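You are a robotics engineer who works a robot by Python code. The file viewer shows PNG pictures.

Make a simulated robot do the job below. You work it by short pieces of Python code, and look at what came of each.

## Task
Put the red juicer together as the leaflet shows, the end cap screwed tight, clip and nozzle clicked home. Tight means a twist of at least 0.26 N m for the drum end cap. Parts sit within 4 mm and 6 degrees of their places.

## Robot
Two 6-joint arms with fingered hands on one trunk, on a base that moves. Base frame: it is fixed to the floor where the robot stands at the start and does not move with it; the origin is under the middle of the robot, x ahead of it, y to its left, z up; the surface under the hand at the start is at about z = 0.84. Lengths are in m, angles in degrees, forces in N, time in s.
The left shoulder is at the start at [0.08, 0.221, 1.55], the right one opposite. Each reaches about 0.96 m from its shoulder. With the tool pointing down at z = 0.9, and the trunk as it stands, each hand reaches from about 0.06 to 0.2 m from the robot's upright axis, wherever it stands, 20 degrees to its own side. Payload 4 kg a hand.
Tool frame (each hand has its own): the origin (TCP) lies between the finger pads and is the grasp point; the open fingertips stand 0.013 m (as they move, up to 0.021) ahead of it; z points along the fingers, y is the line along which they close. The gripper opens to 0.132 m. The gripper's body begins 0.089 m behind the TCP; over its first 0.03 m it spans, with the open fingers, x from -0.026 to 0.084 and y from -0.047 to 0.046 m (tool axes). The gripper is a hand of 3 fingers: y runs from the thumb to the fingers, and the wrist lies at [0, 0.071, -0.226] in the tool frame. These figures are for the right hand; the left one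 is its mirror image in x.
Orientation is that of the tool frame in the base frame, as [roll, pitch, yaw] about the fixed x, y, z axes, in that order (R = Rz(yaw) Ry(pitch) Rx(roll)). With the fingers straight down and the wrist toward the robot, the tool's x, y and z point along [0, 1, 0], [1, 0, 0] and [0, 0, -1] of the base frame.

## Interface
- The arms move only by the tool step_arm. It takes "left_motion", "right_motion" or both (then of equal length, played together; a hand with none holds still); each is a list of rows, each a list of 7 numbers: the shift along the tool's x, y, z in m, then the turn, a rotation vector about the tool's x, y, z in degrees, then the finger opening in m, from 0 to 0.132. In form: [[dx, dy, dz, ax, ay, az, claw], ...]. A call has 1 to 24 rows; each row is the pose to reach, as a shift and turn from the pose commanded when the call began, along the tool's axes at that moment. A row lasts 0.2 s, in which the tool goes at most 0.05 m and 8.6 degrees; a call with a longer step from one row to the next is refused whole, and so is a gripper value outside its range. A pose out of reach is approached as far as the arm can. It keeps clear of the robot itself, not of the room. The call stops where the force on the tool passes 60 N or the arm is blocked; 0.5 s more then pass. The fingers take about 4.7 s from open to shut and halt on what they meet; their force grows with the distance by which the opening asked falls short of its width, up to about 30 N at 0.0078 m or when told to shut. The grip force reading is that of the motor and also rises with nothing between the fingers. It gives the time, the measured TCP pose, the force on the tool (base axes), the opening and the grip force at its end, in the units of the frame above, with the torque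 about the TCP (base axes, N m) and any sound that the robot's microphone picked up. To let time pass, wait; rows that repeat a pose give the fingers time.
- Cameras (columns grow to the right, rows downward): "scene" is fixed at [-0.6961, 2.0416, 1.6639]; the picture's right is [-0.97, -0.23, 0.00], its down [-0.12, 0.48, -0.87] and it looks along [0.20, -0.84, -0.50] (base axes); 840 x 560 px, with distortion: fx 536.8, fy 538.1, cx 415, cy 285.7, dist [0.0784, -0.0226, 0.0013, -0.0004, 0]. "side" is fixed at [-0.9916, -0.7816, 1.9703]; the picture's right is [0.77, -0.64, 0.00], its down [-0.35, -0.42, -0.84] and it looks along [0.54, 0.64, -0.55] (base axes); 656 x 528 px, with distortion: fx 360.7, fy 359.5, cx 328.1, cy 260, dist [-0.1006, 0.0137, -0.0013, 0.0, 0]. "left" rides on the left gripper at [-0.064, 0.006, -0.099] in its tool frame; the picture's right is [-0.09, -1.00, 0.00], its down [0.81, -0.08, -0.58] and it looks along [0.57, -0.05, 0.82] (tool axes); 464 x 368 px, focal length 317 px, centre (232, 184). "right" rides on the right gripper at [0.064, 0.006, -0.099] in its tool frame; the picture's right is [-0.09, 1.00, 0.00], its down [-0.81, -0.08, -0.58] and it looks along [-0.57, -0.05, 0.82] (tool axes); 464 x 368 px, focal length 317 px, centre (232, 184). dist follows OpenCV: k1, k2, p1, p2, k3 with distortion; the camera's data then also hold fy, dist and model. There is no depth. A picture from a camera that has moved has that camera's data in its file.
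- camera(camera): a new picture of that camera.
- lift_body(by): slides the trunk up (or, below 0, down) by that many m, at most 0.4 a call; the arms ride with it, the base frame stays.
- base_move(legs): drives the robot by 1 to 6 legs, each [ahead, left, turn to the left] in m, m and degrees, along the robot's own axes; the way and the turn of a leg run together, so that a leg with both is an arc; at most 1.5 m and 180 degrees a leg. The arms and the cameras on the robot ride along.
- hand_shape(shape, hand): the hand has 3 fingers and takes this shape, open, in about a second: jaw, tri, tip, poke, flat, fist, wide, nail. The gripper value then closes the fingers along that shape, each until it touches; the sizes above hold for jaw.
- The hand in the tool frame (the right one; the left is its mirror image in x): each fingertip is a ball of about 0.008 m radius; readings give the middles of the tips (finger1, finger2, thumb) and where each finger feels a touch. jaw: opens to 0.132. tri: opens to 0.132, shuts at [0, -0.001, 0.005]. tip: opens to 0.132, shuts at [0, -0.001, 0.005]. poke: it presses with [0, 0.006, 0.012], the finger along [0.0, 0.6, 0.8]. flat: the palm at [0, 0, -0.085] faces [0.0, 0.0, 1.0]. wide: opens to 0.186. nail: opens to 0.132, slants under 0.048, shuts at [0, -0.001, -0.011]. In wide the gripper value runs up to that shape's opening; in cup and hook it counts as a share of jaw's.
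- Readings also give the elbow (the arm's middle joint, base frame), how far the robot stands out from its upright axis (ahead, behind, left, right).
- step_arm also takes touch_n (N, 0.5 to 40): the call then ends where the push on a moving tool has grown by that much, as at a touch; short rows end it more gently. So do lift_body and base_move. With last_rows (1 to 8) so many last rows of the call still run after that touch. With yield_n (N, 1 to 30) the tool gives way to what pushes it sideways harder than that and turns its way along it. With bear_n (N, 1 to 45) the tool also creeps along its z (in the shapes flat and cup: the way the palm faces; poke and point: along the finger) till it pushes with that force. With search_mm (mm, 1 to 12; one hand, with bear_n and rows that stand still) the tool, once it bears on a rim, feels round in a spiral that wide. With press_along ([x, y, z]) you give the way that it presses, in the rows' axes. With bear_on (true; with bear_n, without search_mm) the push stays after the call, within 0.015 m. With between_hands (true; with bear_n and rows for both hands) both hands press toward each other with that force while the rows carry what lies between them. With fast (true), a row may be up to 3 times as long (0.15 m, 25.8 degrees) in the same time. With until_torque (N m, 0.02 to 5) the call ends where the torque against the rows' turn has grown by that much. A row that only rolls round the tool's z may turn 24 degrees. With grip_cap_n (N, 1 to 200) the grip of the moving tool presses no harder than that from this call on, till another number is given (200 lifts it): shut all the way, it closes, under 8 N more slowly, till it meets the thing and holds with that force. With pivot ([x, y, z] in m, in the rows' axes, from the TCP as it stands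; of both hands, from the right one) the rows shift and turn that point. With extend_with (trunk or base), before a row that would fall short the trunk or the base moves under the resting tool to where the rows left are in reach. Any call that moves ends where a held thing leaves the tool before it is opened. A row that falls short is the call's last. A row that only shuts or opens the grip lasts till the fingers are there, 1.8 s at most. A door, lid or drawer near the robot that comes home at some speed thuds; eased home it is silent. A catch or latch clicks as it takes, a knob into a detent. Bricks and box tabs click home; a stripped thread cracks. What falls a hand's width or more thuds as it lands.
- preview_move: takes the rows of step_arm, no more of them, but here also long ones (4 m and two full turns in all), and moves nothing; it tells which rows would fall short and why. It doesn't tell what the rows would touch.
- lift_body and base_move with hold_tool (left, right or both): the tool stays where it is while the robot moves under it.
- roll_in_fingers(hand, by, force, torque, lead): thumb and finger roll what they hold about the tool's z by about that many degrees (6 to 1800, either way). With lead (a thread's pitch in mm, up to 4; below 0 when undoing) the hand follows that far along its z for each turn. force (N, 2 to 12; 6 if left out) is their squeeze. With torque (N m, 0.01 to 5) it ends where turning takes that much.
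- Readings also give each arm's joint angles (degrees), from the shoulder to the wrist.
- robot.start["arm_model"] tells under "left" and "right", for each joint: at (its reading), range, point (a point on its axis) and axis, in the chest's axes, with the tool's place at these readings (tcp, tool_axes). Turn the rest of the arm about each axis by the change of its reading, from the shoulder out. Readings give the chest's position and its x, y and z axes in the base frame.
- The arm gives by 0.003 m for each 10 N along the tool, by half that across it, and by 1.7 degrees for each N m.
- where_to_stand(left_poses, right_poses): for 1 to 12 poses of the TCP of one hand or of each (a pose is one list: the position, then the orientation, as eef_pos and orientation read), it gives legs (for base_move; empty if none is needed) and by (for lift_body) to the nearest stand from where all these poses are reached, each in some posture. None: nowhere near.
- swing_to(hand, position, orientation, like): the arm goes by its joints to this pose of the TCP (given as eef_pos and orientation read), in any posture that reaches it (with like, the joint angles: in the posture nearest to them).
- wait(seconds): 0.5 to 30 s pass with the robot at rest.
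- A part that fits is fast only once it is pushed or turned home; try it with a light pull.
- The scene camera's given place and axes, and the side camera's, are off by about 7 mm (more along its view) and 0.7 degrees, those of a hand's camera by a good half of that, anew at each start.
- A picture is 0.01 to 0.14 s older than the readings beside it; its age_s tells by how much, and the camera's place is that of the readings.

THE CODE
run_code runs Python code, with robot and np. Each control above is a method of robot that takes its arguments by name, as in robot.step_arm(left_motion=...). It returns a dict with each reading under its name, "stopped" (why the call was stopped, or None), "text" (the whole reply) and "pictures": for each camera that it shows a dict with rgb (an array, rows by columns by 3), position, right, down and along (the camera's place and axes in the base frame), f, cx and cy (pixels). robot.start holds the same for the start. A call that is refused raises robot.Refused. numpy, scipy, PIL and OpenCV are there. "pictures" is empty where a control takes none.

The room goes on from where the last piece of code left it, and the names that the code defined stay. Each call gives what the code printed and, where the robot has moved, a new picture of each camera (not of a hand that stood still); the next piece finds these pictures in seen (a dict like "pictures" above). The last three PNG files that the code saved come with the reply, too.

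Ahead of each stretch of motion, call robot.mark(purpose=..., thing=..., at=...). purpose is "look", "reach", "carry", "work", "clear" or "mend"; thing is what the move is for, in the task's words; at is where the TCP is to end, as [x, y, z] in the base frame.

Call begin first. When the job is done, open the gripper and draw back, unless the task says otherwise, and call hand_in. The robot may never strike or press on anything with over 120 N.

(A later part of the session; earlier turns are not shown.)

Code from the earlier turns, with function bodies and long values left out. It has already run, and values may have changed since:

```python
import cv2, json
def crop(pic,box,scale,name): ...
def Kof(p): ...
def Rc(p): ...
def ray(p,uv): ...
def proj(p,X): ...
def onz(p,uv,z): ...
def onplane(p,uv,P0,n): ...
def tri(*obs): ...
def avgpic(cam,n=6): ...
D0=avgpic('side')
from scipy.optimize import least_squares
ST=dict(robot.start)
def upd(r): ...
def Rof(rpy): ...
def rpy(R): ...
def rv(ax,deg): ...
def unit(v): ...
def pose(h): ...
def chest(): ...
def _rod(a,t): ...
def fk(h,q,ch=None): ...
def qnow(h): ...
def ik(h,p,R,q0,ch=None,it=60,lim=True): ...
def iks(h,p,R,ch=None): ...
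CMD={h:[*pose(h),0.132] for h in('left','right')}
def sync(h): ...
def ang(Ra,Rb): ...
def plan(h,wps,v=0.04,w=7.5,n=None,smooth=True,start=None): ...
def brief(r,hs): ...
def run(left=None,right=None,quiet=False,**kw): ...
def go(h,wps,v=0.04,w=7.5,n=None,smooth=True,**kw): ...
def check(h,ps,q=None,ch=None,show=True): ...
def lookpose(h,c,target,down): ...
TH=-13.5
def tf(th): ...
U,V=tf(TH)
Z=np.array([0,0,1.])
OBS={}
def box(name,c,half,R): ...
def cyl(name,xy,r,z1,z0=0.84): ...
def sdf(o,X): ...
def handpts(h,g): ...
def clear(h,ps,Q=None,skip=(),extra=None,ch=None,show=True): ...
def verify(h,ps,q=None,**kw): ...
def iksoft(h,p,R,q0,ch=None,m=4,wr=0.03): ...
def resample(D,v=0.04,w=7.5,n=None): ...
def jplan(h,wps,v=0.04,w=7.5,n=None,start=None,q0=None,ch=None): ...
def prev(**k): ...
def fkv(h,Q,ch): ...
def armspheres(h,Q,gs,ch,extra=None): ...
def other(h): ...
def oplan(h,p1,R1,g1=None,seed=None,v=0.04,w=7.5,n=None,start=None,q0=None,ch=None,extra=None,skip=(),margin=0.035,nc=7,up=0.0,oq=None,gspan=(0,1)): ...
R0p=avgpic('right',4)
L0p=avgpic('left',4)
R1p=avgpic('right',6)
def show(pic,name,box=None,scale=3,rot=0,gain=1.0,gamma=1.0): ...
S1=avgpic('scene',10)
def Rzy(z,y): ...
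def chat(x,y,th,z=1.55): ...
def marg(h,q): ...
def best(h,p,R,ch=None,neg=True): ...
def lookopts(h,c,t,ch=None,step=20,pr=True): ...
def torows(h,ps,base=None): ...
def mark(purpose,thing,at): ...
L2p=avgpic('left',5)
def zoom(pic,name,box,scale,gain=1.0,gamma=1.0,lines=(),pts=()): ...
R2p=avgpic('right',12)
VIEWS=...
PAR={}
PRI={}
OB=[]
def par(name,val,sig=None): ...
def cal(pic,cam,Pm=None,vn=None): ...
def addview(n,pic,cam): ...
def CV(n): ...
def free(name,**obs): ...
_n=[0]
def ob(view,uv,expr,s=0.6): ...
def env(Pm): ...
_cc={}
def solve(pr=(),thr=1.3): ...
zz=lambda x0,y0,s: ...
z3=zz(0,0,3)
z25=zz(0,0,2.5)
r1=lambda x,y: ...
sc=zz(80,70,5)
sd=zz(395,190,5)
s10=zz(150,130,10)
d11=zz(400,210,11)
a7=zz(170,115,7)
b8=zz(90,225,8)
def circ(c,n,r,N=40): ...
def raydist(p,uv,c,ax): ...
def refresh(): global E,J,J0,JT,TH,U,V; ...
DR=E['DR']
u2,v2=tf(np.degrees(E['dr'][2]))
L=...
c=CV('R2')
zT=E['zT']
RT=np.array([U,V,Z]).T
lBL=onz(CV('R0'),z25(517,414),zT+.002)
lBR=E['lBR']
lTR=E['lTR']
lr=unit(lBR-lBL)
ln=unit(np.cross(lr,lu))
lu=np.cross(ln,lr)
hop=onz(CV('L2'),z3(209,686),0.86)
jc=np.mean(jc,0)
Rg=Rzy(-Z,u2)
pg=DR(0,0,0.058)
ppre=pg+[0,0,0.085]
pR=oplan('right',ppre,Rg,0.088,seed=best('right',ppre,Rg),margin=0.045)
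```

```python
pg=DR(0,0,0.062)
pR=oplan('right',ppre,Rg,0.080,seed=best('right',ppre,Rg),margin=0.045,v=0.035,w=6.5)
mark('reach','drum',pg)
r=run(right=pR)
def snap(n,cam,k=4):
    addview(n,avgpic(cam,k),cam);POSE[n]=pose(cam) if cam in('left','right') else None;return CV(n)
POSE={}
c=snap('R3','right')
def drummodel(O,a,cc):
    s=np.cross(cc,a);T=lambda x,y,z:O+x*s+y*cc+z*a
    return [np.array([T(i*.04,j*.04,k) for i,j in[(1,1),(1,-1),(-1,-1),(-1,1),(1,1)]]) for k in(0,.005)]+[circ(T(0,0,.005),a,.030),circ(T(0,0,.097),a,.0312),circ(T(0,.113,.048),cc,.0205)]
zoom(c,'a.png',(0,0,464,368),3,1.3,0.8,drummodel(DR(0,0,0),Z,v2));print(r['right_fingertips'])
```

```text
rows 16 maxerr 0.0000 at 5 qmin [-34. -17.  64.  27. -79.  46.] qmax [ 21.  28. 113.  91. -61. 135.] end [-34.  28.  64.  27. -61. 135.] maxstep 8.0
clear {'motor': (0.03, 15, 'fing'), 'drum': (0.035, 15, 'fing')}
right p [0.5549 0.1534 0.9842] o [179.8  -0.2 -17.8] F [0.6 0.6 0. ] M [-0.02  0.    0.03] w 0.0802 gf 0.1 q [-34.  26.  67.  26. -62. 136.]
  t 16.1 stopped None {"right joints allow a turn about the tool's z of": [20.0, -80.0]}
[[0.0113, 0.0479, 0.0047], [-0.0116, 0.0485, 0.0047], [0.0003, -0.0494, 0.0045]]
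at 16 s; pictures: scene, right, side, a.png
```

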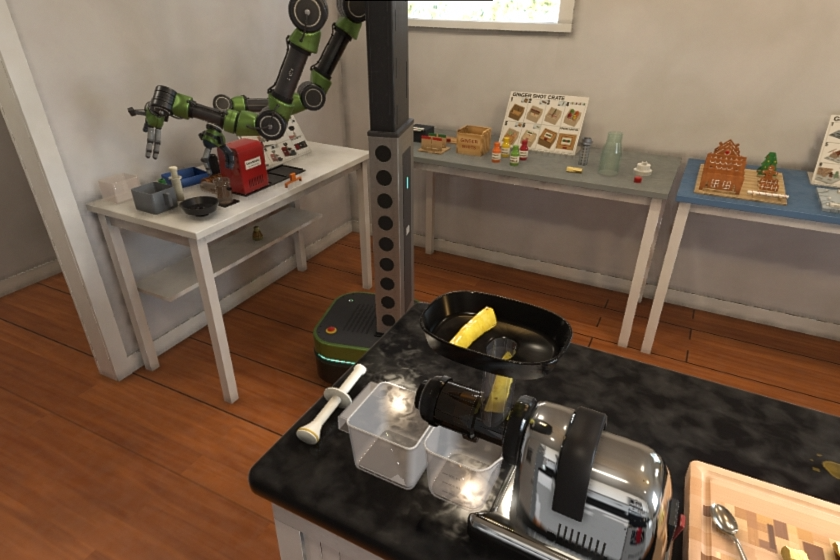

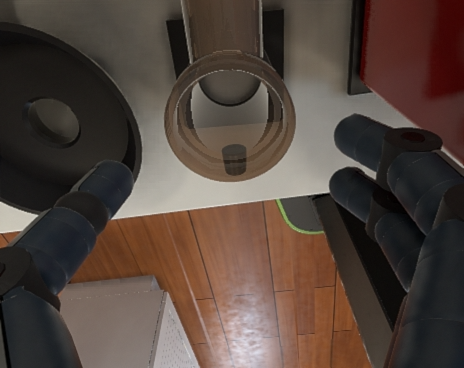

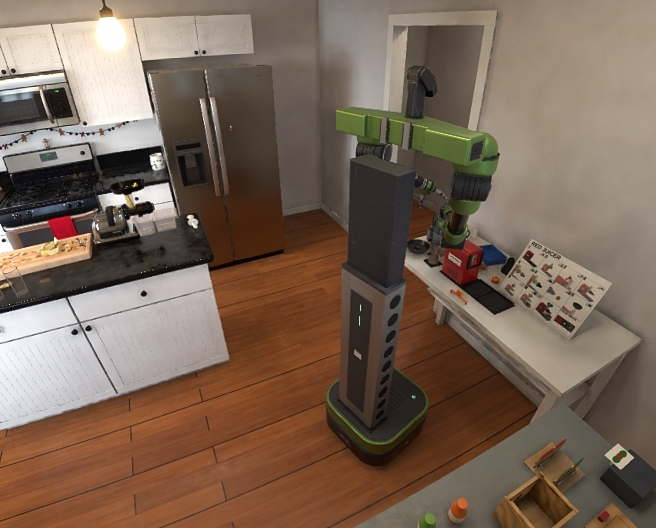

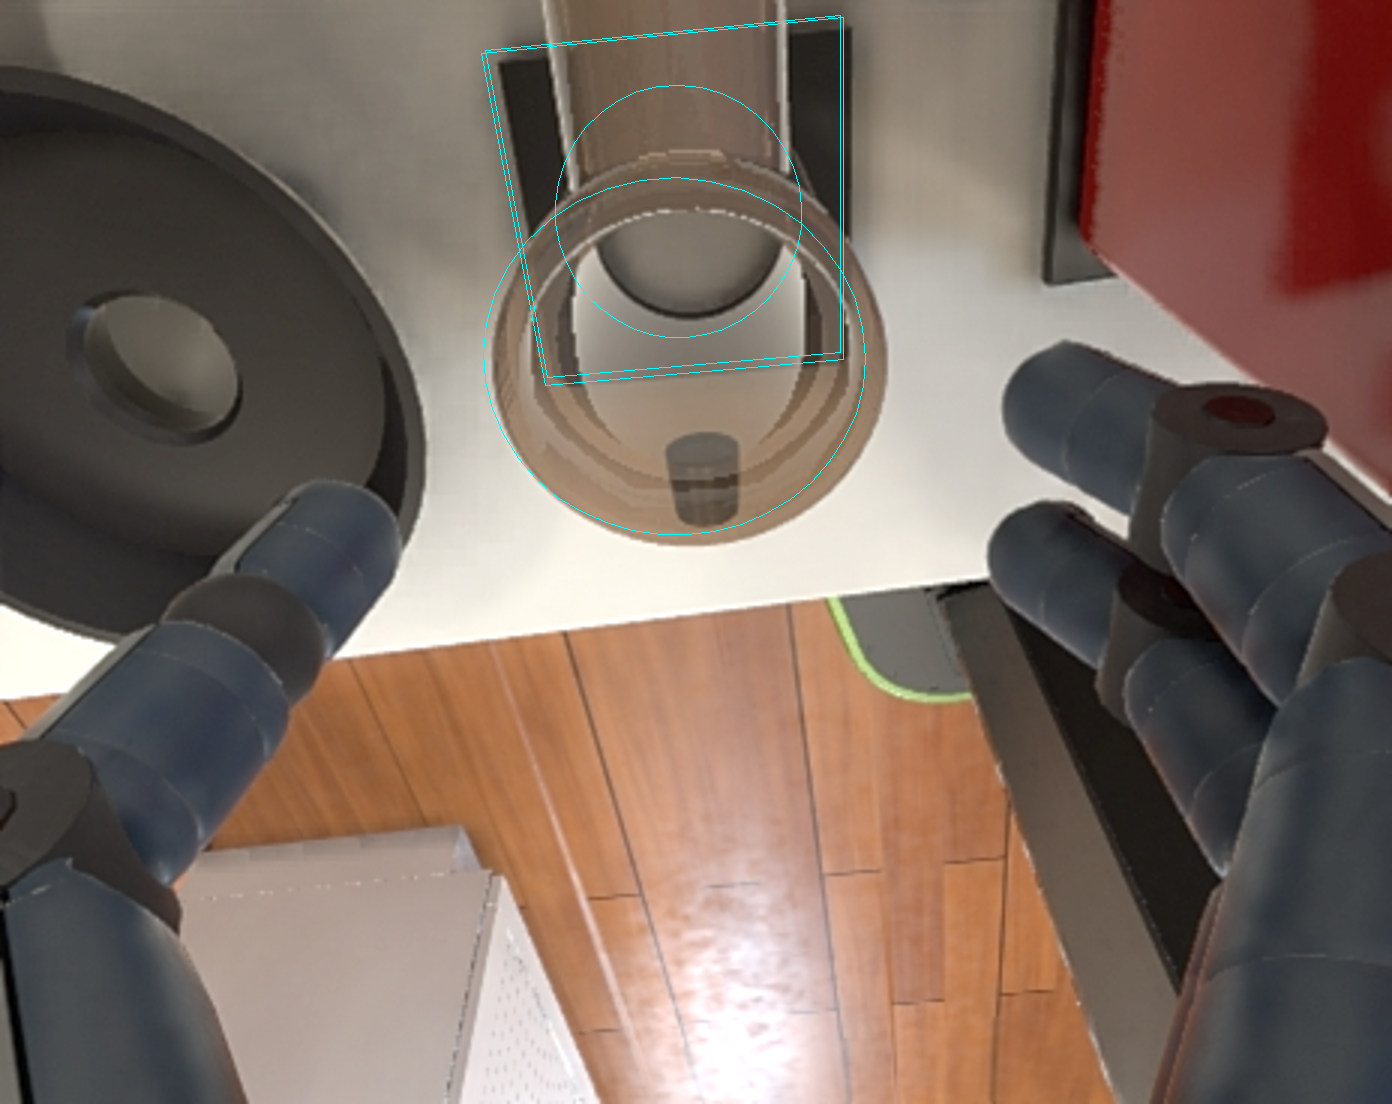

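```python
def ob(view,uv,expr,s=0.6):
    if '?' in expr:
        _n[0]+=1;nm='s%d'%_n[0];expr=expr.replace('?',nm);En=env(PAR);cp=compile(expr,'e','eval')
        g=np.linspace(-np.pi,np.pi,181) if ('cos' in expr or 'CI(' in expr) else np.linspace(-.3,.3,301)
        X=np.array([eval(cp,{**En,nm:t}) for t in g]);par(nm,g[np.linalg.norm(proj(CV(view),X)-uv,axis=1).argmin()],10.)
    OB.append((view,np.array(uv,float),expr,s))
def tipcircles(pic,h,ps=None,tips=None):
    p,R=ps or pose(h);return [circ(p+R@t,p+R@t-pic['position'],0.008) for t in np.array(tips if tips is not None else ST[h+'_fingertips'])]
TIPS={'R3':np.array(ST['right_fingertips'])}
zoom(c,'a.png',(60,95,400,230),5,1.6,0.7,tipcircles(c,'right'))
zoom(c,'b.png',(150,0,385,195),6,1.4,0.8)
print(proj(c,[pose('right')[0]+pose('right')[1]@t for t in TIPS['R3']]))
```

```text
[[351.2485 142.6961]
 [345.7806 193.1655]
 [ 99.4819 187.9673]]
at 16 s; pictures: a.png, b.png
```

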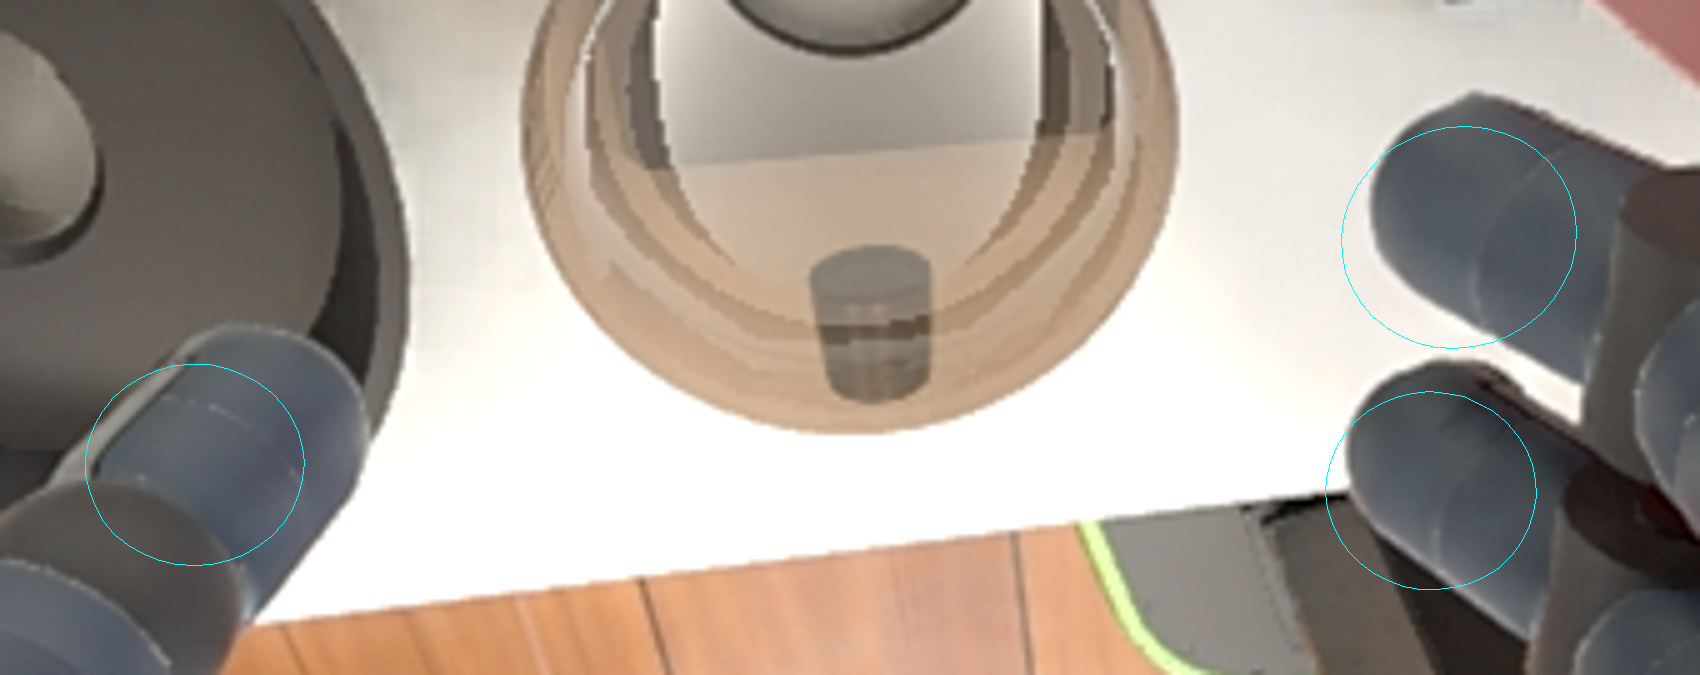

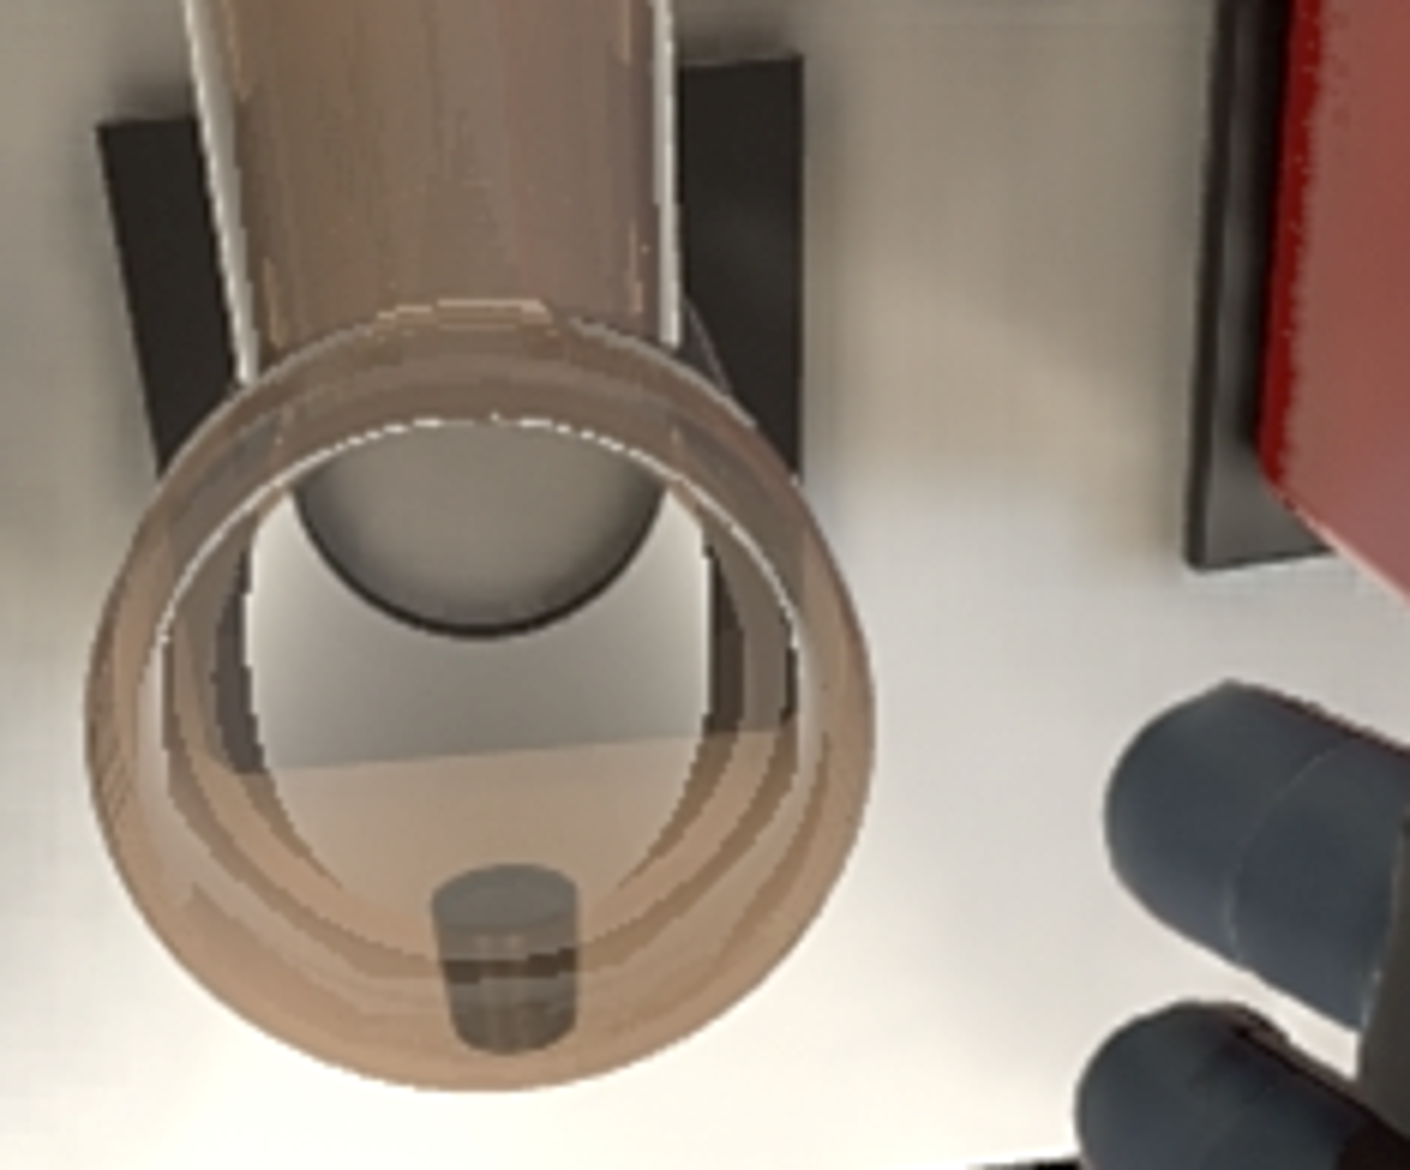

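```python
def obtips(view,uvs,s=1.2):
    p,R=POSE[view]
    for t,uv in zip(TIPS[view],uvs):
        if uv is not None: ob(view,uv,'np.array(%s)'%[round(float(x),5) for x in p+R@t],s)
a5=zz(60,95,5);b6=zz(150,0,6)
obtips('R3',[a5(1487,205),a5(1451,456),a5(260,423)])
par('rm',.0315,.01);par('hm',.097,.02)
for uv,e in [((98,126),'DR(-fw,fh,0)'),((803,54),'DR(fw,fh,0)'),((158,475),'DR(-fw,?,ft)'),((802,460),'DR(fw,?,ft)'),((270,772),'DR(?,-fh,ft)'),((780,729),'DR(?,-fh,ft)'),((1196,572),'JT(ub,-wp,zp)'),((1214,10),'JT(ub,?,0)'),((1328,553),'JT(?,-wp,zp)')]: ob('R3',b6(*uv),e)
for uv in [(85,730),(160,935),(490,1094),(800,935),(877,730),(300,1047),(680,1044)]: ob('R3',b6(*uv),'DR(rm*np.cos(?),rm*np.sin(?),hm)')
for uv in [(352,995),(420,1072),(520,1098),(620,1083),(710,1032),(815,880)]: ob('L2',b8(*uv),'DR(rm*np.cos(?),rm*np.sin(?),hm)')
ALL='t_right r_right t_left r_left J0 th zT zt wo ws wl ds dt zl zb wp ub uf zp'.split()
solve(ALL+'dr fw fh ft rm hm'.split());refresh();print(TH,np.degrees(PAR['dr'][2]))
```

```text
rms 0.39 [('R1', 'JT(s7,wp,zp)', array([ 0.1, -2.5])), ('R3', 'np.array([0.5703, 0.20032, 0.97953])', array([-0.8,  1.3]))]
t_right [-0.002   0.0003 -0.0052] +- [0.0006 0.0007 0.0006]
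r_right [ 0.0114  0.0063 -0.0001] +- [0.0026 0.0021 0.0021]
t_left [-0.0002  0.0004 -0.0052] +- [0.0017 0.0018 0.0014]
r_left [-0.0017  0.0034 -0.0019] +- [0.0037 0.0033 0.0034]
J0 [ 0.5373 -0.0914  0.9925] +- [0.0007 0.0015 0.002 ]
th [-0.2504] +- [0.0025]
zT [0.8429] +- [0.001]
zt [0.0392] +- [0.0009]
wo [0.0484] +- [0.0005]
ws [0.0417] +- [0.0005]
wl [0.035] +- [0.0004]
ds [0.0077] +- [0.0005]
dt [0.0104] +- [0.0005]
zl [-0.0425] +- [0.001]
zb [-0.0505] +- [0.0013]
wp [0.0714] +- [0.0003]
ub [-0.1527] +- [0.0017]
uf [0.2528] +- [0.0018]
zp [0.0034] +- [0.0011]
dr [ 0.5563  0.1532 -0.3127] +- [0.0006 0.0004 0.0049]
fw [0.0403] +- [0.0003]
fh [0.0397] +- [0.0003]
ft [0.0043] +- [0.001]
rm [0.0328] +- [0.0003]
hm [0.0971] +- [0.0009]
-14.348886226634793 -17.91627296157459
at 16 s; pictures: none, as the robot has not moved
```

```python
DR=E['DR'];u2,v2=tf(np.degrees(E['dr'][2]));Rg=Rzy(-Z,u2);pg=DR(0,0,0.063)
def grip(h,g,n=1,**kw):
    p,R,_=CMD[h];r=run(**{h:[(p,R,g)]*n},**kw);print(r[h+'_fingertips']);return r
sync('right');mark('reach','drum',pg)
r=go('right',[(pg,Rg)],v=0.02)
if not r['stopped'] and np.linalg.norm(r['right_wrist_force'])<3: r=grip('right',0.046,2)
c=snap('R4','right');TIPS['R4']=np.array(ST['right_fingertips'])
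zoom(c,'a.png',(0,0,464,368),3,1.3,0.8,drummodel(DR(0,0,0),Z,v2)+tipcircles(c,'right'))
```

```text
right p [0.5584 0.1525 0.9067] o [179.9   0.3 -18.2] F [0.3 0.2 0.4] M [ 0.01 -0.04  0.  ] w 0.0802 gf 0.0 q [-34.  30.  48.  32. -49. 127.]
  t 17.6 stopped None {"right joints allow a turn about the tool's z of": [30.0, -40.0]}
right p [0.5582 0.1524 0.9064] o [179.9   0.2 -18.3] F [0.6 0.5 0.2] M [-0.04  0.03  0.  ] w 0.0539 gf 30.1 q [-34.  30.  48.  32. -49. 127.]
  t 18.8 stopped None {'left_mean force': [-0.01, -0.01, -0.04], 'right_mean force': [0.05, 0.32, 0.1], 'right_touch': [[0.0095, 0.0311, 0.0045], [-0.0105, 0.0308, 0.0052], [-0.0013, -0.0275, 0.0036]], "right joints allow a turn about the tool's z of": [30.0, -40.0]}
[[0.0127, 0.0343, 0.0048], [-0.0126, 0.0359, 0.0053], [-0.0003, -0.033, 0.0033]]
at 19 s; pictures: scene, right, side, a.png
```

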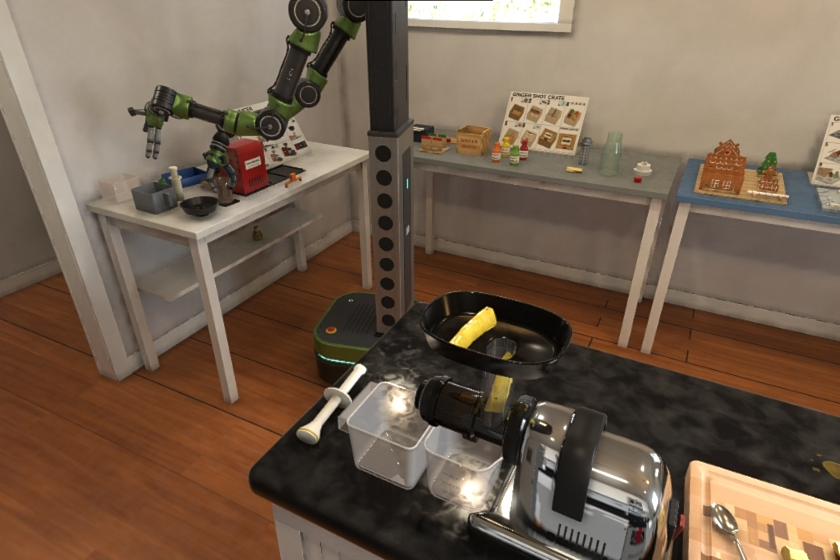

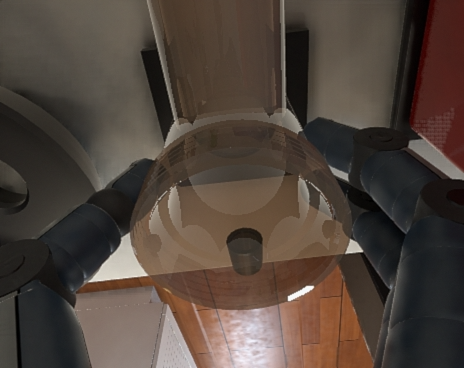

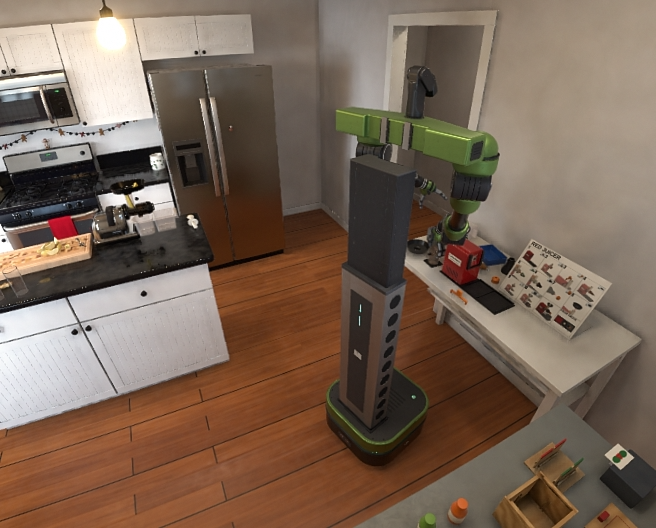

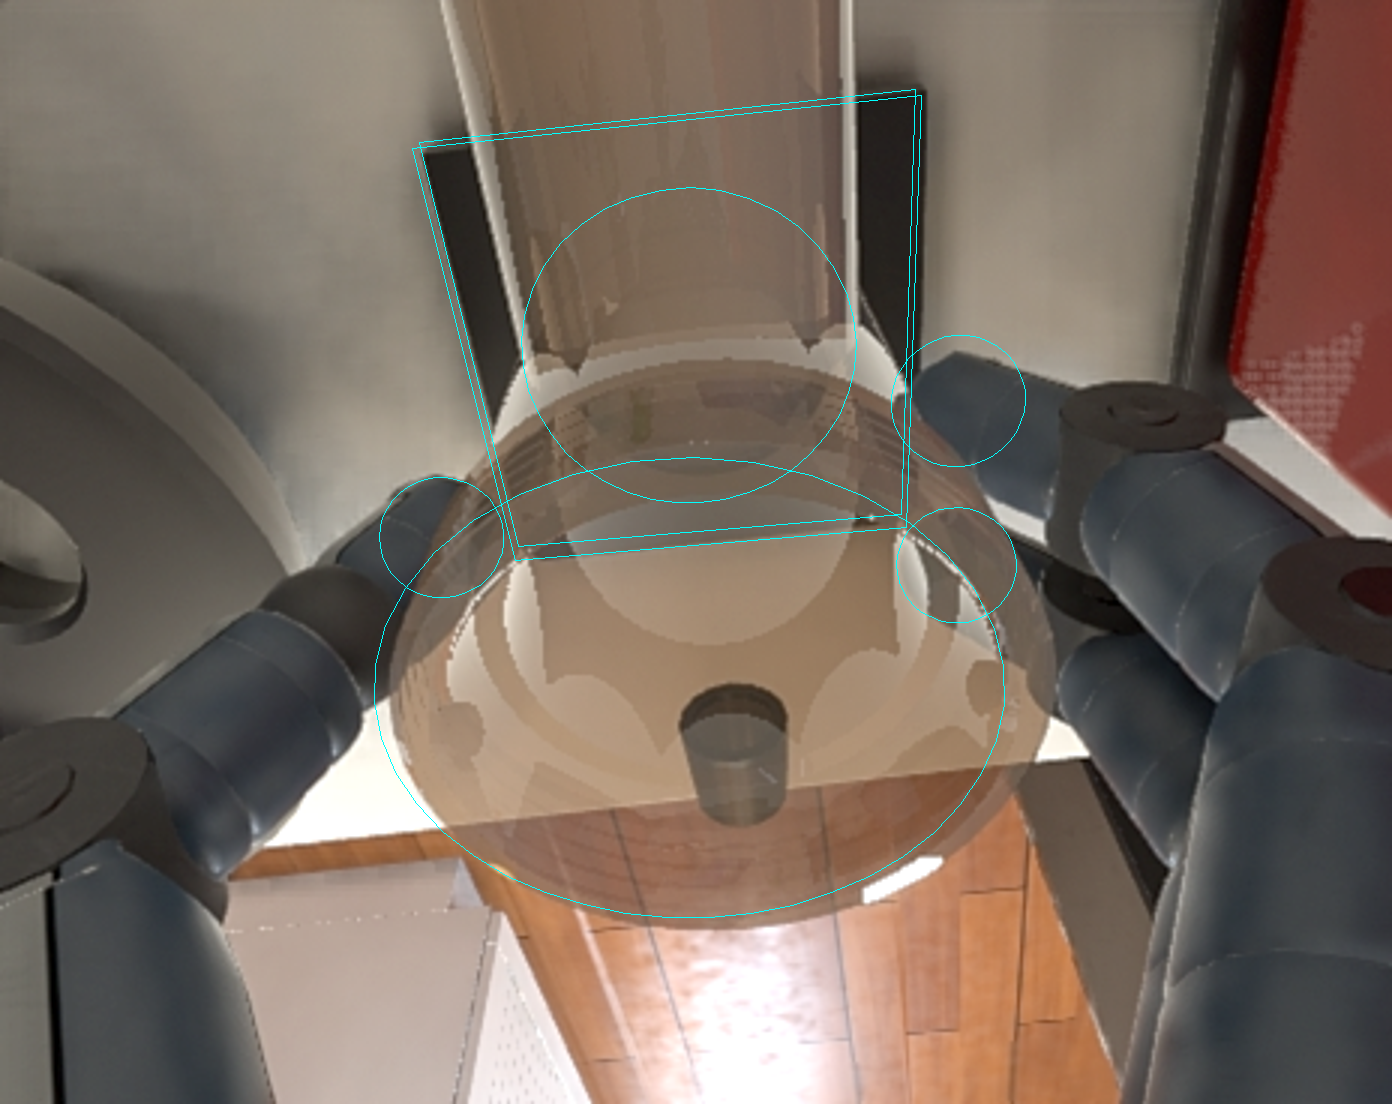

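```python
def chuv(u,v,th=None,z=1.55): p=u*U+v*V;return chat(p[0],p[1],TH if th is None else th,z)
Rh=Rzy(-U,V)
def rollrange(h,p,ch):
    return ''.join('#' if best(h,p,Rh@rv(Z,a),ch) is not None else '.' for a in range(-180,180,20))
def yawrange(h,p,ch,tilt=np.eye(3)):
    return ''.join('#' if best(h,p,tilt@Rof([180,0,TH+a]),ch) is not None else '.' for a in range(-180,180,30))
for u_,v_,z_ in [(.27,.08,1.55),(.27,.16,1.55),(.27,.16,1.40),(.2,.16,1.55),(.27,.22,1.45)]:
    ch=chuv(u_,v_,None,z_);print('base',u_,v_,z_)
    print(' drum',best('right',J(.065,0,.09),Rh,ch),best('right',J(.065,0,0),Rh,ch),best('right',J(.14,0,0),Rh,ch))
    print(' roll .15',rollrange('right',J(.15,0,0),ch),' .24',rollrange('right',J(.24,0,0),ch),'left .2',rollrange('left',J(.2,0,0),ch))
    print(' R cap',yawrange('right',E['capt'],ch),'noz',yawrange('right',E['noz'],ch),'aug',yawrange('right',[.71,-.07,.865],ch),'scr',yawrange('right',E['scr'],ch),'L scr',yawrange('left',E['scr'],ch),'L clip',yawrange('left',[.38,-.125,.88],ch),yawrange('left',J(.005,0,.07),ch),'R clip',yawrange('right',[.38,-.125,.88],ch),yawrange('right',J(.005,0,.07),ch))
```

```text
base 0.27 0.08 1.55
 drum [ -28.   28.   42.   86. -101.  -21.] None None
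 roll .15 #.#######.......##  .24 #.#######......### left .2 ##.###............
 R cap ............ noz ............ aug ............ scr ............ L scr ............ L clip ########...# .######..... R clip .####.####.. ..###.###...
base 0.27 0.16 1.55
 drum [-33.  13.  64.  89. -97. -13.] [-33.  26.  27.  86. -95. -37.] [ -24.   15.   44.   82. -103.  -31.]
 roll .15 ############.#####  .24 #.#######....##### left .2 ##.###...........#
 R cap ............ noz ............ aug ............ scr ............ L scr ............ L clip ########...# .######..... R clip ############ #####.#####.
base 0.27 0.16 1.4
 drum [-33.  10.  93.  92. -97.  14.] [-33.  10.  78.  90. -97.  -1.] [ -24.    5.   85.   90. -106.    0.]
 roll .15 .#################  .24 .#######...####### left .2 .##.............##
 R cap ............ noz ..######.... aug ............ scr ............ L scr ..##.###.... L clip .######..... ............ R clip ..#######... ..###.###...
base 0.2 0.16 1.55
 drum [ -25.    7.   72.   87. -105.  -11.] [ -25.   16.   43.   82. -103.  -32.] [ -15.   10.   51.   77. -112.  -31.]
 roll .15 #.########...#####  .24 #.######......#### left .2 .#.###............
 R cap ............ noz ...####..... aug ............ scr ............ L scr ...#.#...... L clip #######....# .##.##...... R clip .##########. ..###.###...
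base 0.27 0.22 1.45
 drum [-38.   2.  95.  90. -92.   7.] [-38.   4.  78.  90. -92.  -8.] [ -28.   -2.   85.   89. -102.   -8.]
 roll .15 ##################  .24 #########..####### left .2 #.................
 R cap ............ noz ..#######... aug ............ scr ............ L scr .#######.... L clip .######..... ............ R clip ..########.. ...##.###...
at 19 s; pictures: none, as the robot has not moved
```

```python
for u_,v_,th_,z_ in [(.17,.22,TH,1.55),(.17,.22,TH,1.45),(.17,.20,0,1.55),(.17,.2,0,1.45),(.10,.22,TH,1.55),(.10,.22,TH,1.45)]:
    ch=chuv(u_,v_,th_,z_);print('base',u_,v_,round(th_),z_)
    print(' drum',best('right',J(.065,0,.09),Rh,ch),best('right',J(.065,0,0),Rh,ch),best('right',J(.13,0,0),Rh,ch))
    print(' roll .15',rollrange('right',J(.15,0,0),ch),' .24',rollrange('right',J(.24,0,0),ch),'left .2',rollrange('left',J(.2,0,0),ch))
    print(' R cap',yawrange('right',E['capt'],ch),'noz',yawrange('right',E['noz'],ch),'aug',yawrange('right',[.71,-.07,.865],ch),'L aug',yawrange('left',[.71,-.07,.865],ch),'L scr',yawrange('left',E['scr'],ch),'L clip',yawrange('left',[.38,-.125,.88],ch),yawrange('left',J(.005,0,.07),ch),'R clip',yawrange('right',[.38,-.125,.88],ch),yawrange('right',J(.005,0,.07),ch))
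print([ (k,round(E[k]@U,3),round(E[k]@V,3)) for k in ['J0','capt','noz','scr','pus','augt']])
print('shelf',[onplane(CV('S'),uv,0.42*V,V).round(2) for uv in [(172,299),(318,214)]])
```

```text
base 0.17 0.22 -14 1.55
 drum [ -25.   -4.   85.   88. -105.   -9.] [ -25.    3.   61.   83. -104.  -27.] [ -14.   -1.   65.   78. -113.  -28.]
 roll .15 #########....#####  .24 #.#####.......#### left .2 .#.###............
 R cap ....##...... noz ..######.... aug ............ L aug #########.## L scr .###.###.... L clip #######...## .##.##...... R clip .##########. ..###.###...
base 0.17 0.22 -14 1.45
 drum [ -25.   -6.  103.   92. -105.    8.] [ -25.   -4.   87.   88. -105.   -8.] None
 roll .15 ########....######  .24 ######.......##### left .2 ..................
 R cap ..######.... noz ##########.. aug ...#####.... L aug ########.... L scr ####.####... L clip ######.....# ............ R clip ..########.. ...##.##....
base 0.17 0.2 0 1.55
 drum [  -8.  -10.   90.   87. -107.  -10.] [  -8.   -4.   68.   82. -105.  -26.] None
 roll .15 #########....#####  .24 #.#####........### left .2 ..................
 R cap ..#####..... noz ##########.. aug ....###..... L aug ############ L scr ...#.#...... L clip ##.####...## ###.##...... R clip ..#########. ..###.###...
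base 0.17 0.2 0 1.45
 drum [  -8.  -12.  109.   92. -107.    8.] [  -8.  -10.   93.   88. -107.   -8.] None
 roll .15 ########....######  .24 ######........#### left .2 #.##..............
 R cap .########... noz .########... aug ..#######... L aug ###.####.... L scr .###.###.... L clip ##.###.....# .##.#....... R clip ...#######.. ...##.##....
base 0.1 0.22 -14 1.55
 drum None [ -13.   -1.   65.   78. -114.  -28.] None
 roll .15 #.######......####  .24 #.#####........### left .2 ..................
 R cap ..##.##..... noz ##########.# aug ...####..... L aug ###.#####.## L scr #########... L clip ######...### ######...... R clip .#########.. ..###.##....
base 0.1 0.22 -14 1.45
 drum None None None
 roll .15 #######......#####  .24 #####.........#### left .2 ..................
 R cap .###.####... noz .########... aug .########... L aug ###.###..... L scr ####.###.... L clip #.###.....## ............ R clip ..#######... ...##.##....
[('J0', np.float64(-0.045), np.float64(0.543)), ('capt', np.float64(-0.023), np.float64(0.818)), ('noz', np.float64(0.013), np.float64(0.684)), ('scr', np.float64(-0.338), np.float64(0.787)), ('pus', np.float64(-0.35), np.float64(0.685)), ('augt', np.float64(-0.058), np.float64(0.703))]
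shelf [array([0.58, 0.56, 0.61]), array([ 0.36, -0.3 ,  0.63])]
at 19 s; pictures: none, as the robot has not moved
```

```python
B1=(0.19,0.22,-10.);ch1=chuv(*B1)
print(best('right',J(.08,0,.13),Rh,ch1),best('right',J(.065,0,0),Rh,ch1),best('right',J(.13,0,0),Rh,ch1))
del OBS['drum'],OBS['chute']
cyl('tmp',J(.055,0,0),0.045,1.24,0.95)
b=lookopts('left',J(-0.0,0.19,0.18),J(0.004,0,0.03),ch1,step=15)
for k,(p,R,q) in b.items(): print(k,clear('left',[(p,R,.132)],[q],ch=ch1,show=False)['tmp'])
del OBS['tmp']
```

```text
[ -21.   -7.   95.   90. -104.   -2.] [ -24.    1.   63.   85. -101.  -26.] [ -13.   -3.   67.   80. -110.  -27.]
at 19 s; pictures: none, as the robot has not moved
```

```python
cyl('tmp',J(.055,0,0),0.045,1.21,0.95)
for cpos in [(0,.22,.06),(0,.13,.26),(0.0,-.10,.24),(0,-.2,.12),(0,-.22,.02),(-.08,0.0,.25)]:
    print(cpos)
    b=lookopts('left',J(*cpos),J(0.004,0,0.03),ch1,step=20)
del OBS['tmp']
```

```text
(0, 0.22, 0.06)
80 [ 0.637 -0.114  1.038] [  91.    7. -138.] [ -17.   37.   30.  -22. -113.  162.] leaflet (-0.032, 0, 'wrist')
(0, 0.13, 0.26)
100 [ 0.607 -0.106  1.15 ] [ 145.   23. -134.] [ -20.    5.  123.  -22. -114.  153.] tmp (-0.012, 0, 'fore')
120 [ 0.609 -0.107  1.149] [ 152.   15. -150.] [ -15.    1.  130.   -6. -113.  141.] tmp (0.002, 0, 'fore')
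140 [ 0.61  -0.108  1.148] [ 160.    9. -165.] [  -8.   -1.  134.   13. -114.  128.] tmp (0.018, 0, 'fore')
(0.0, -0.1, 0.24)
-140 [ 0.486 -0.078  1.124] [-165.   16.  -55.] [ -41.  -23.  141.  -62. -110. -130.] tmp (-0.007, 0, 'body')
-120 [ 0.487 -0.077  1.124] [-159.   22.  -71.] [ -51.  -30.  141.  -65. -101. -133.] tmp (-0.014, 0, 'fing')
-100 [ 0.489 -0.076  1.125] [-154.   30.  -87.] [ -60.  -37.  141.  -69.  -91. -137.] tmp (-0.025, 0, 'fing')
-80 [ 0.49  -0.076  1.126] [-152.   38. -104.] [ -69.  -46.  141.  -71.  -82. -139.] tmp (-0.037, 0, 'fing')
-60 [ 0.492 -0.077  1.126] [-154.   47. -123.] [ -76.  -54.  141.  -74.  -71. -141.] tmp (-0.046, 0, 'fing')
-40 [ 0.493 -0.078  1.127] [-160.   54. -146.] [ -63.  -63.  141.  -78.  -41. -149.] tmp (-0.048, 0, 'fing')
-20 [ 0.494 -0.08   1.128] [-173.   59. -175.] [  75.  -57.  140.   66. -107.    9.] tmp (-0.024, 0, 'fing')
(0, -0.2, 0.12)
-180 [ 0.445 -0.071  1.059] [-177.  -31.  -22.] [ -59.  -51.  141.  -49. -105.  -37.] motor (0.023, 0, 'fing')
-60 [ 0.449 -0.066  1.065] [-96.  43. -79.] [ 42. -55.  99. 138. -82. -18.] tmp (0.008, 0, 'fing')
-40 [ 0.45  -0.067  1.067] [-83.  59. -77.] [  7. -52.  96. 153. -73. -48.] tmp (0.013, 0, 'fing')
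100 [ 0.446 -0.075  1.064] [115.   1.  36.] [  68.  -42.  135.   23. -102. -109.] tmp (0.012, 0, 'fing')
120 [ 0.446 -0.075  1.062] [128. -12.  27.] [  54.  -48.  141.   15.  -85. -109.] tmp (0.008, 0, 'fing')
140 [ 0.445 -0.074  1.061] [143. -23.  14.] [ 26. -54. 145.  -3. -68. -91.] tmp (0.015, 0, 'fing')
160 [ 0.445 -0.073  1.06 ] [162. -29.  -3.] [-23. -55. 145. -34. -78. -50.] motor (0.027, 0, 'fing')
(0, -0.22, 0.02)
80 [ 0.437 -0.073  1.02 ] [82.  1. 40.] [  98.  -32.  102.   37. -115. -136.] motor (0.027, 0, 'fing')
100 [ 0.437 -0.073  1.018] [ 94. -15.  39.] [ 102.  -38.  112.   37. -105. -149.] motor (0.023, 0, 'fing')
140 [ 0.437 -0.072  1.015] [125. -45.  25.] [-46. -64. 124. -58. -48.  20.] motor (0.024, 0, 'fing')
160 [ 0.438 -0.071  1.014] [152. -55.   4.] [ 20. -63. 124. -59.  -9. -34.] motor (0.024, 0, 'fing')
(-0.08, 0.0, 0.25)
-120 [ 0.551 -0.053  1.131] [-163.   25. -160.] [ 39. -32. 144.  60. -96.  84.] tmp (-0.014, 0, 'fing')
-100 [ 0.552 -0.054  1.131] [-159.   31. -177.] [  46.  -25.  138.   72. -114.   70.] tmp (-0.027, 0, 'fing')
140 [ 0.544 -0.051  1.131] [164.  17. -76.] [  -7.   -7.  135.  -28. -112. -167.] tmp (-0.004, 0, 'fing')
at 19 s; pictures: none, as the robot has not moved
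```

```python
def ride(p,R,chto,chfrom):
    "pose at stand chfrom -> same arm pose at stand chto"
    M=chto[1]@chfrom[1].T;return chto[0]+M@(np.array(p)-chfrom[0]),M@R
def chnow(): x,y,t=ST['robot x, y, heading'];return chat(x,y,t,ST['chest position'][2])
def legsto(u,v,th):
    x,y,t=ST['robot x, y, heading'];d=rv(Z,-t)@(u*U+v*V-[x,y,0]);a=np.radians(th-t)
    if abs(a)>1e-3: d=rv(Z,-np.degrees(a)/2)@d*(a/2)/np.sin(a/2)
    return [[float(d[0]),float(d[1]),float(th-t)]]
HD=np.array([[i*.035,j*.035,.06,.008] for i in(-1,0,1) for j in(-1,0,1)]+[[0,0,.03,.032],[0,0,-.01,.035],[.06,0,.015,.022],[.1,0,.015,.025]])
sync('right');sync('left')
p0,R0=pose('right')
pa=plan('right',[(p0+[0,0,0.06],R0)],n=3,smooth=False);pa=[(p0+[0,0,d],R0,.046) for d in(.008,.026,.052)]
Q=verify('right',pa,extra=HD)
pc,Rc_=ride(J(.085,0,.135),Rh,chnow(),ch1);print(pc,rpy(Rc_))
pb=oplan('right',pc,Rc_,seed=[-21,-7,95,90,-104,-2],start=pa[-1],q0=Q[-1],extra=HD,margin=0.045,v=0.035,w=6.5)
for p,R,g in pb[::3]: print(p,rpy(R).round(0))
pw,Rw=ride([0.81,0.09,1.08],Rof([180,0,-135]),chnow(),ch1);print(pw,best('left',pw,Rw))
pL=oplan('left',pw,Rw,0.07,n=len(pa+pb))
print(legsto(*B1))
```

```text
rows 3 maxerr 0.0001 at 0 qmin [-34.  28.  48.  28. -58. 128.] qmax [-34.  30.  59.  31. -50. 133.] end [-34.  28.  59.  28. -58. 133.] maxstep 6.0
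clear {'table': (0.006, 0, 'held'), 'motor': (0.036, 0, 'body'), 'hopper': (0.019, 0, 'held')}
solution.py:74: UserWarning: Gimbal lock detected. Setting third angle to zero since it is not possible to uniquely determine all angles.
[0.3323 0.1245 1.1273] [-94.5489 -90.       0.    ]
rows 22 maxerr 0.0000 at 2 qmin [ -35.   -8.   63.   29. -105.   -1.] qmax [-21.  27. 101.  90. -59. 132.] end [ -21.   -8.   97.   90. -105.   -1.] maxstep 8.0
clear {'motor': (0.042, 0, 'fing'), 'hopper': (0.022, 0, 'held')}
  other arm 0.042
[0.5544 0.1564 0.9678] [-179.   -1.  -16.]
[0.5276 0.171  1.0032] [-170.  -10.   -4.]
[0.4978 0.1727 1.0252] [-161.  -21.    6.]
[0.4654 0.1648 1.0472] [-155.  -34.   16.]
[0.4311 0.1545 1.0688] [-149.  -48.   24.]
[0.3958 0.1441 1.0903] [-144.  -63.   30.]
[0.3599 0.1332 1.1113] [-139.  -78.   36.]
[0.3323 0.1245 1.1273] [-95. -90.   0.]
[0.5769 0.4344 1.0798] [ 30.  22.  90.  36. -92. 122.]
rows 25 maxerr 0.0001 at 9 qmin [ 19.  20.  88.  36. -92. 104.] qmax [ 30.  22.  91.  53. -66. 122.] end [ 30.  22.  90.  36. -92. 122.] maxstep 1.0
clear {}
[[0.1887853705636972, -0.22479583178024407, -9.8]]
at 19 s; pictures: none, as the robot has not moved
```

```python
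import warnings;warnings.filterwarnings('ignore')
mark('carry','drum',J(.085,0,.135))
r=run(right=pa+pb,left=pL)
if not r['stopped'] and r['right_grip_force']>15:
    r=upd(robot.base_move(legs=legsto(*B1)));brief(r,['left','right']);print(r['robot x, y, heading'],r['chest position']);sync('left');sync('right')
c=snap('R5','right');TIPS['R5']=np.array(ST['right_fingertips']);cl=snap('L5','left');TIPS['L5']=np.array(ST['left_fingertips'])
def brmodel():
    g=E;return [np.array([J(a,s*b,g['zt']) for a,b in[(0,g['wo']),(g['dt'],g['wo']),(g['dt'],g['wl']),(g['ds'],g['wl']),(g['ds'],g['ws']),(0,g['ws']),(0,g['wo'])]]) for s in(1,-1)]+[np.array([J(g['dt'],s*g[w],g[z]) for s,w,z in[(1,'wo','zt'),(1,'wo','zb'),(-1,'wo','zb'),(-1,'wo','zt'),(-1,'wl','zt'),(-1,'wl','zl'),(1,'wl','zl'),(1,'wl','zt')]]),circ(J0,U,.014),np.array([JT(a,b*g['wp'],g['zp']) for a,b in[(g['ub'],1),(g['uf'],1),(g['uf'],-1),(g['ub'],-1),(g['ub'],1)]])]
def inJ(p): return np.array([U,V,Z])@(np.array(p)-J0)
print(inJ(pose('right')[0]),np.array([U,V,Z])@pose('right')[1])
zoom(c,'a.png',(0,0,464,368),3,1.4,0.7,brmodel())
zoom(cl,'b.png',(0,0,464,368),3,1.2,0.8,brmodel()+tipcircles(cl,'left'))
```

```text
left p [0.5737 0.4342 1.0801] o [-179.9    0.  -125.2] F [0.4 0.5 0.6] M [ 0.01 -0.02  0.  ] w 0.0694 gf 0.0 q [ 30.  21.  91.  36. -92. 122.]
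right p [0.3307 0.1222 1.127 ] o [  44.6  -89.8 -138.9] F [ 0.4  0.1 -1.5] M [-0.05  0.02  0.02] w 0.0534 gf 28.9 q [ -20.   -9.   97.   90. -105.   -2.]
  t 25.6 stopped None {'right_touch': [[0.01, 0.0294, 0.006], [-0.011, 0.0308, 0.0055], [-0.0009, -0.0285, 0.0032]], "left joints allow a turn about the tool's z of": [40.0, -50.0], "right joints allow a turn about the tool's z of": [170.0, -160.0]}
left p [0.8033 0.0916 1.0799] o [-179.7    0.  -135. ] F [0.5 0.2 0. ] M [-0.03 -0.01 -0.02] w 0.0694 gf 0.0 q [ 30.  21.  91.  36. -92. 122.]
right p [ 0.5115 -0.1762  1.127 ] o [  57.9  -89.9 -162.2] F [-0.3 -0.2 -1. ] M [-0.01  0.01 -0.02] w 0.0534 gf 29.3 q [ -20.   -9.   98.   90. -105.   -2.]
  t 28.5 stopped None {'right_touch': [[0.0105, 0.0295, 0.0048], [-0.0113, 0.0312, 0.0048], [-0.0006, -0.028, 0.003]]}
[0.1659, -0.2408, -9.7] [0.1675, -0.2385, 1.5488]
[ 0.0886 -0.0039  0.1345] [[ 0.0009 -0.0009 -1.    ]
 [-0.0015  1.     -0.0009]
 [ 1.      0.0015  0.0009]]
at 28 s; pictures: scene, right, left, side, a.png, b.png
```

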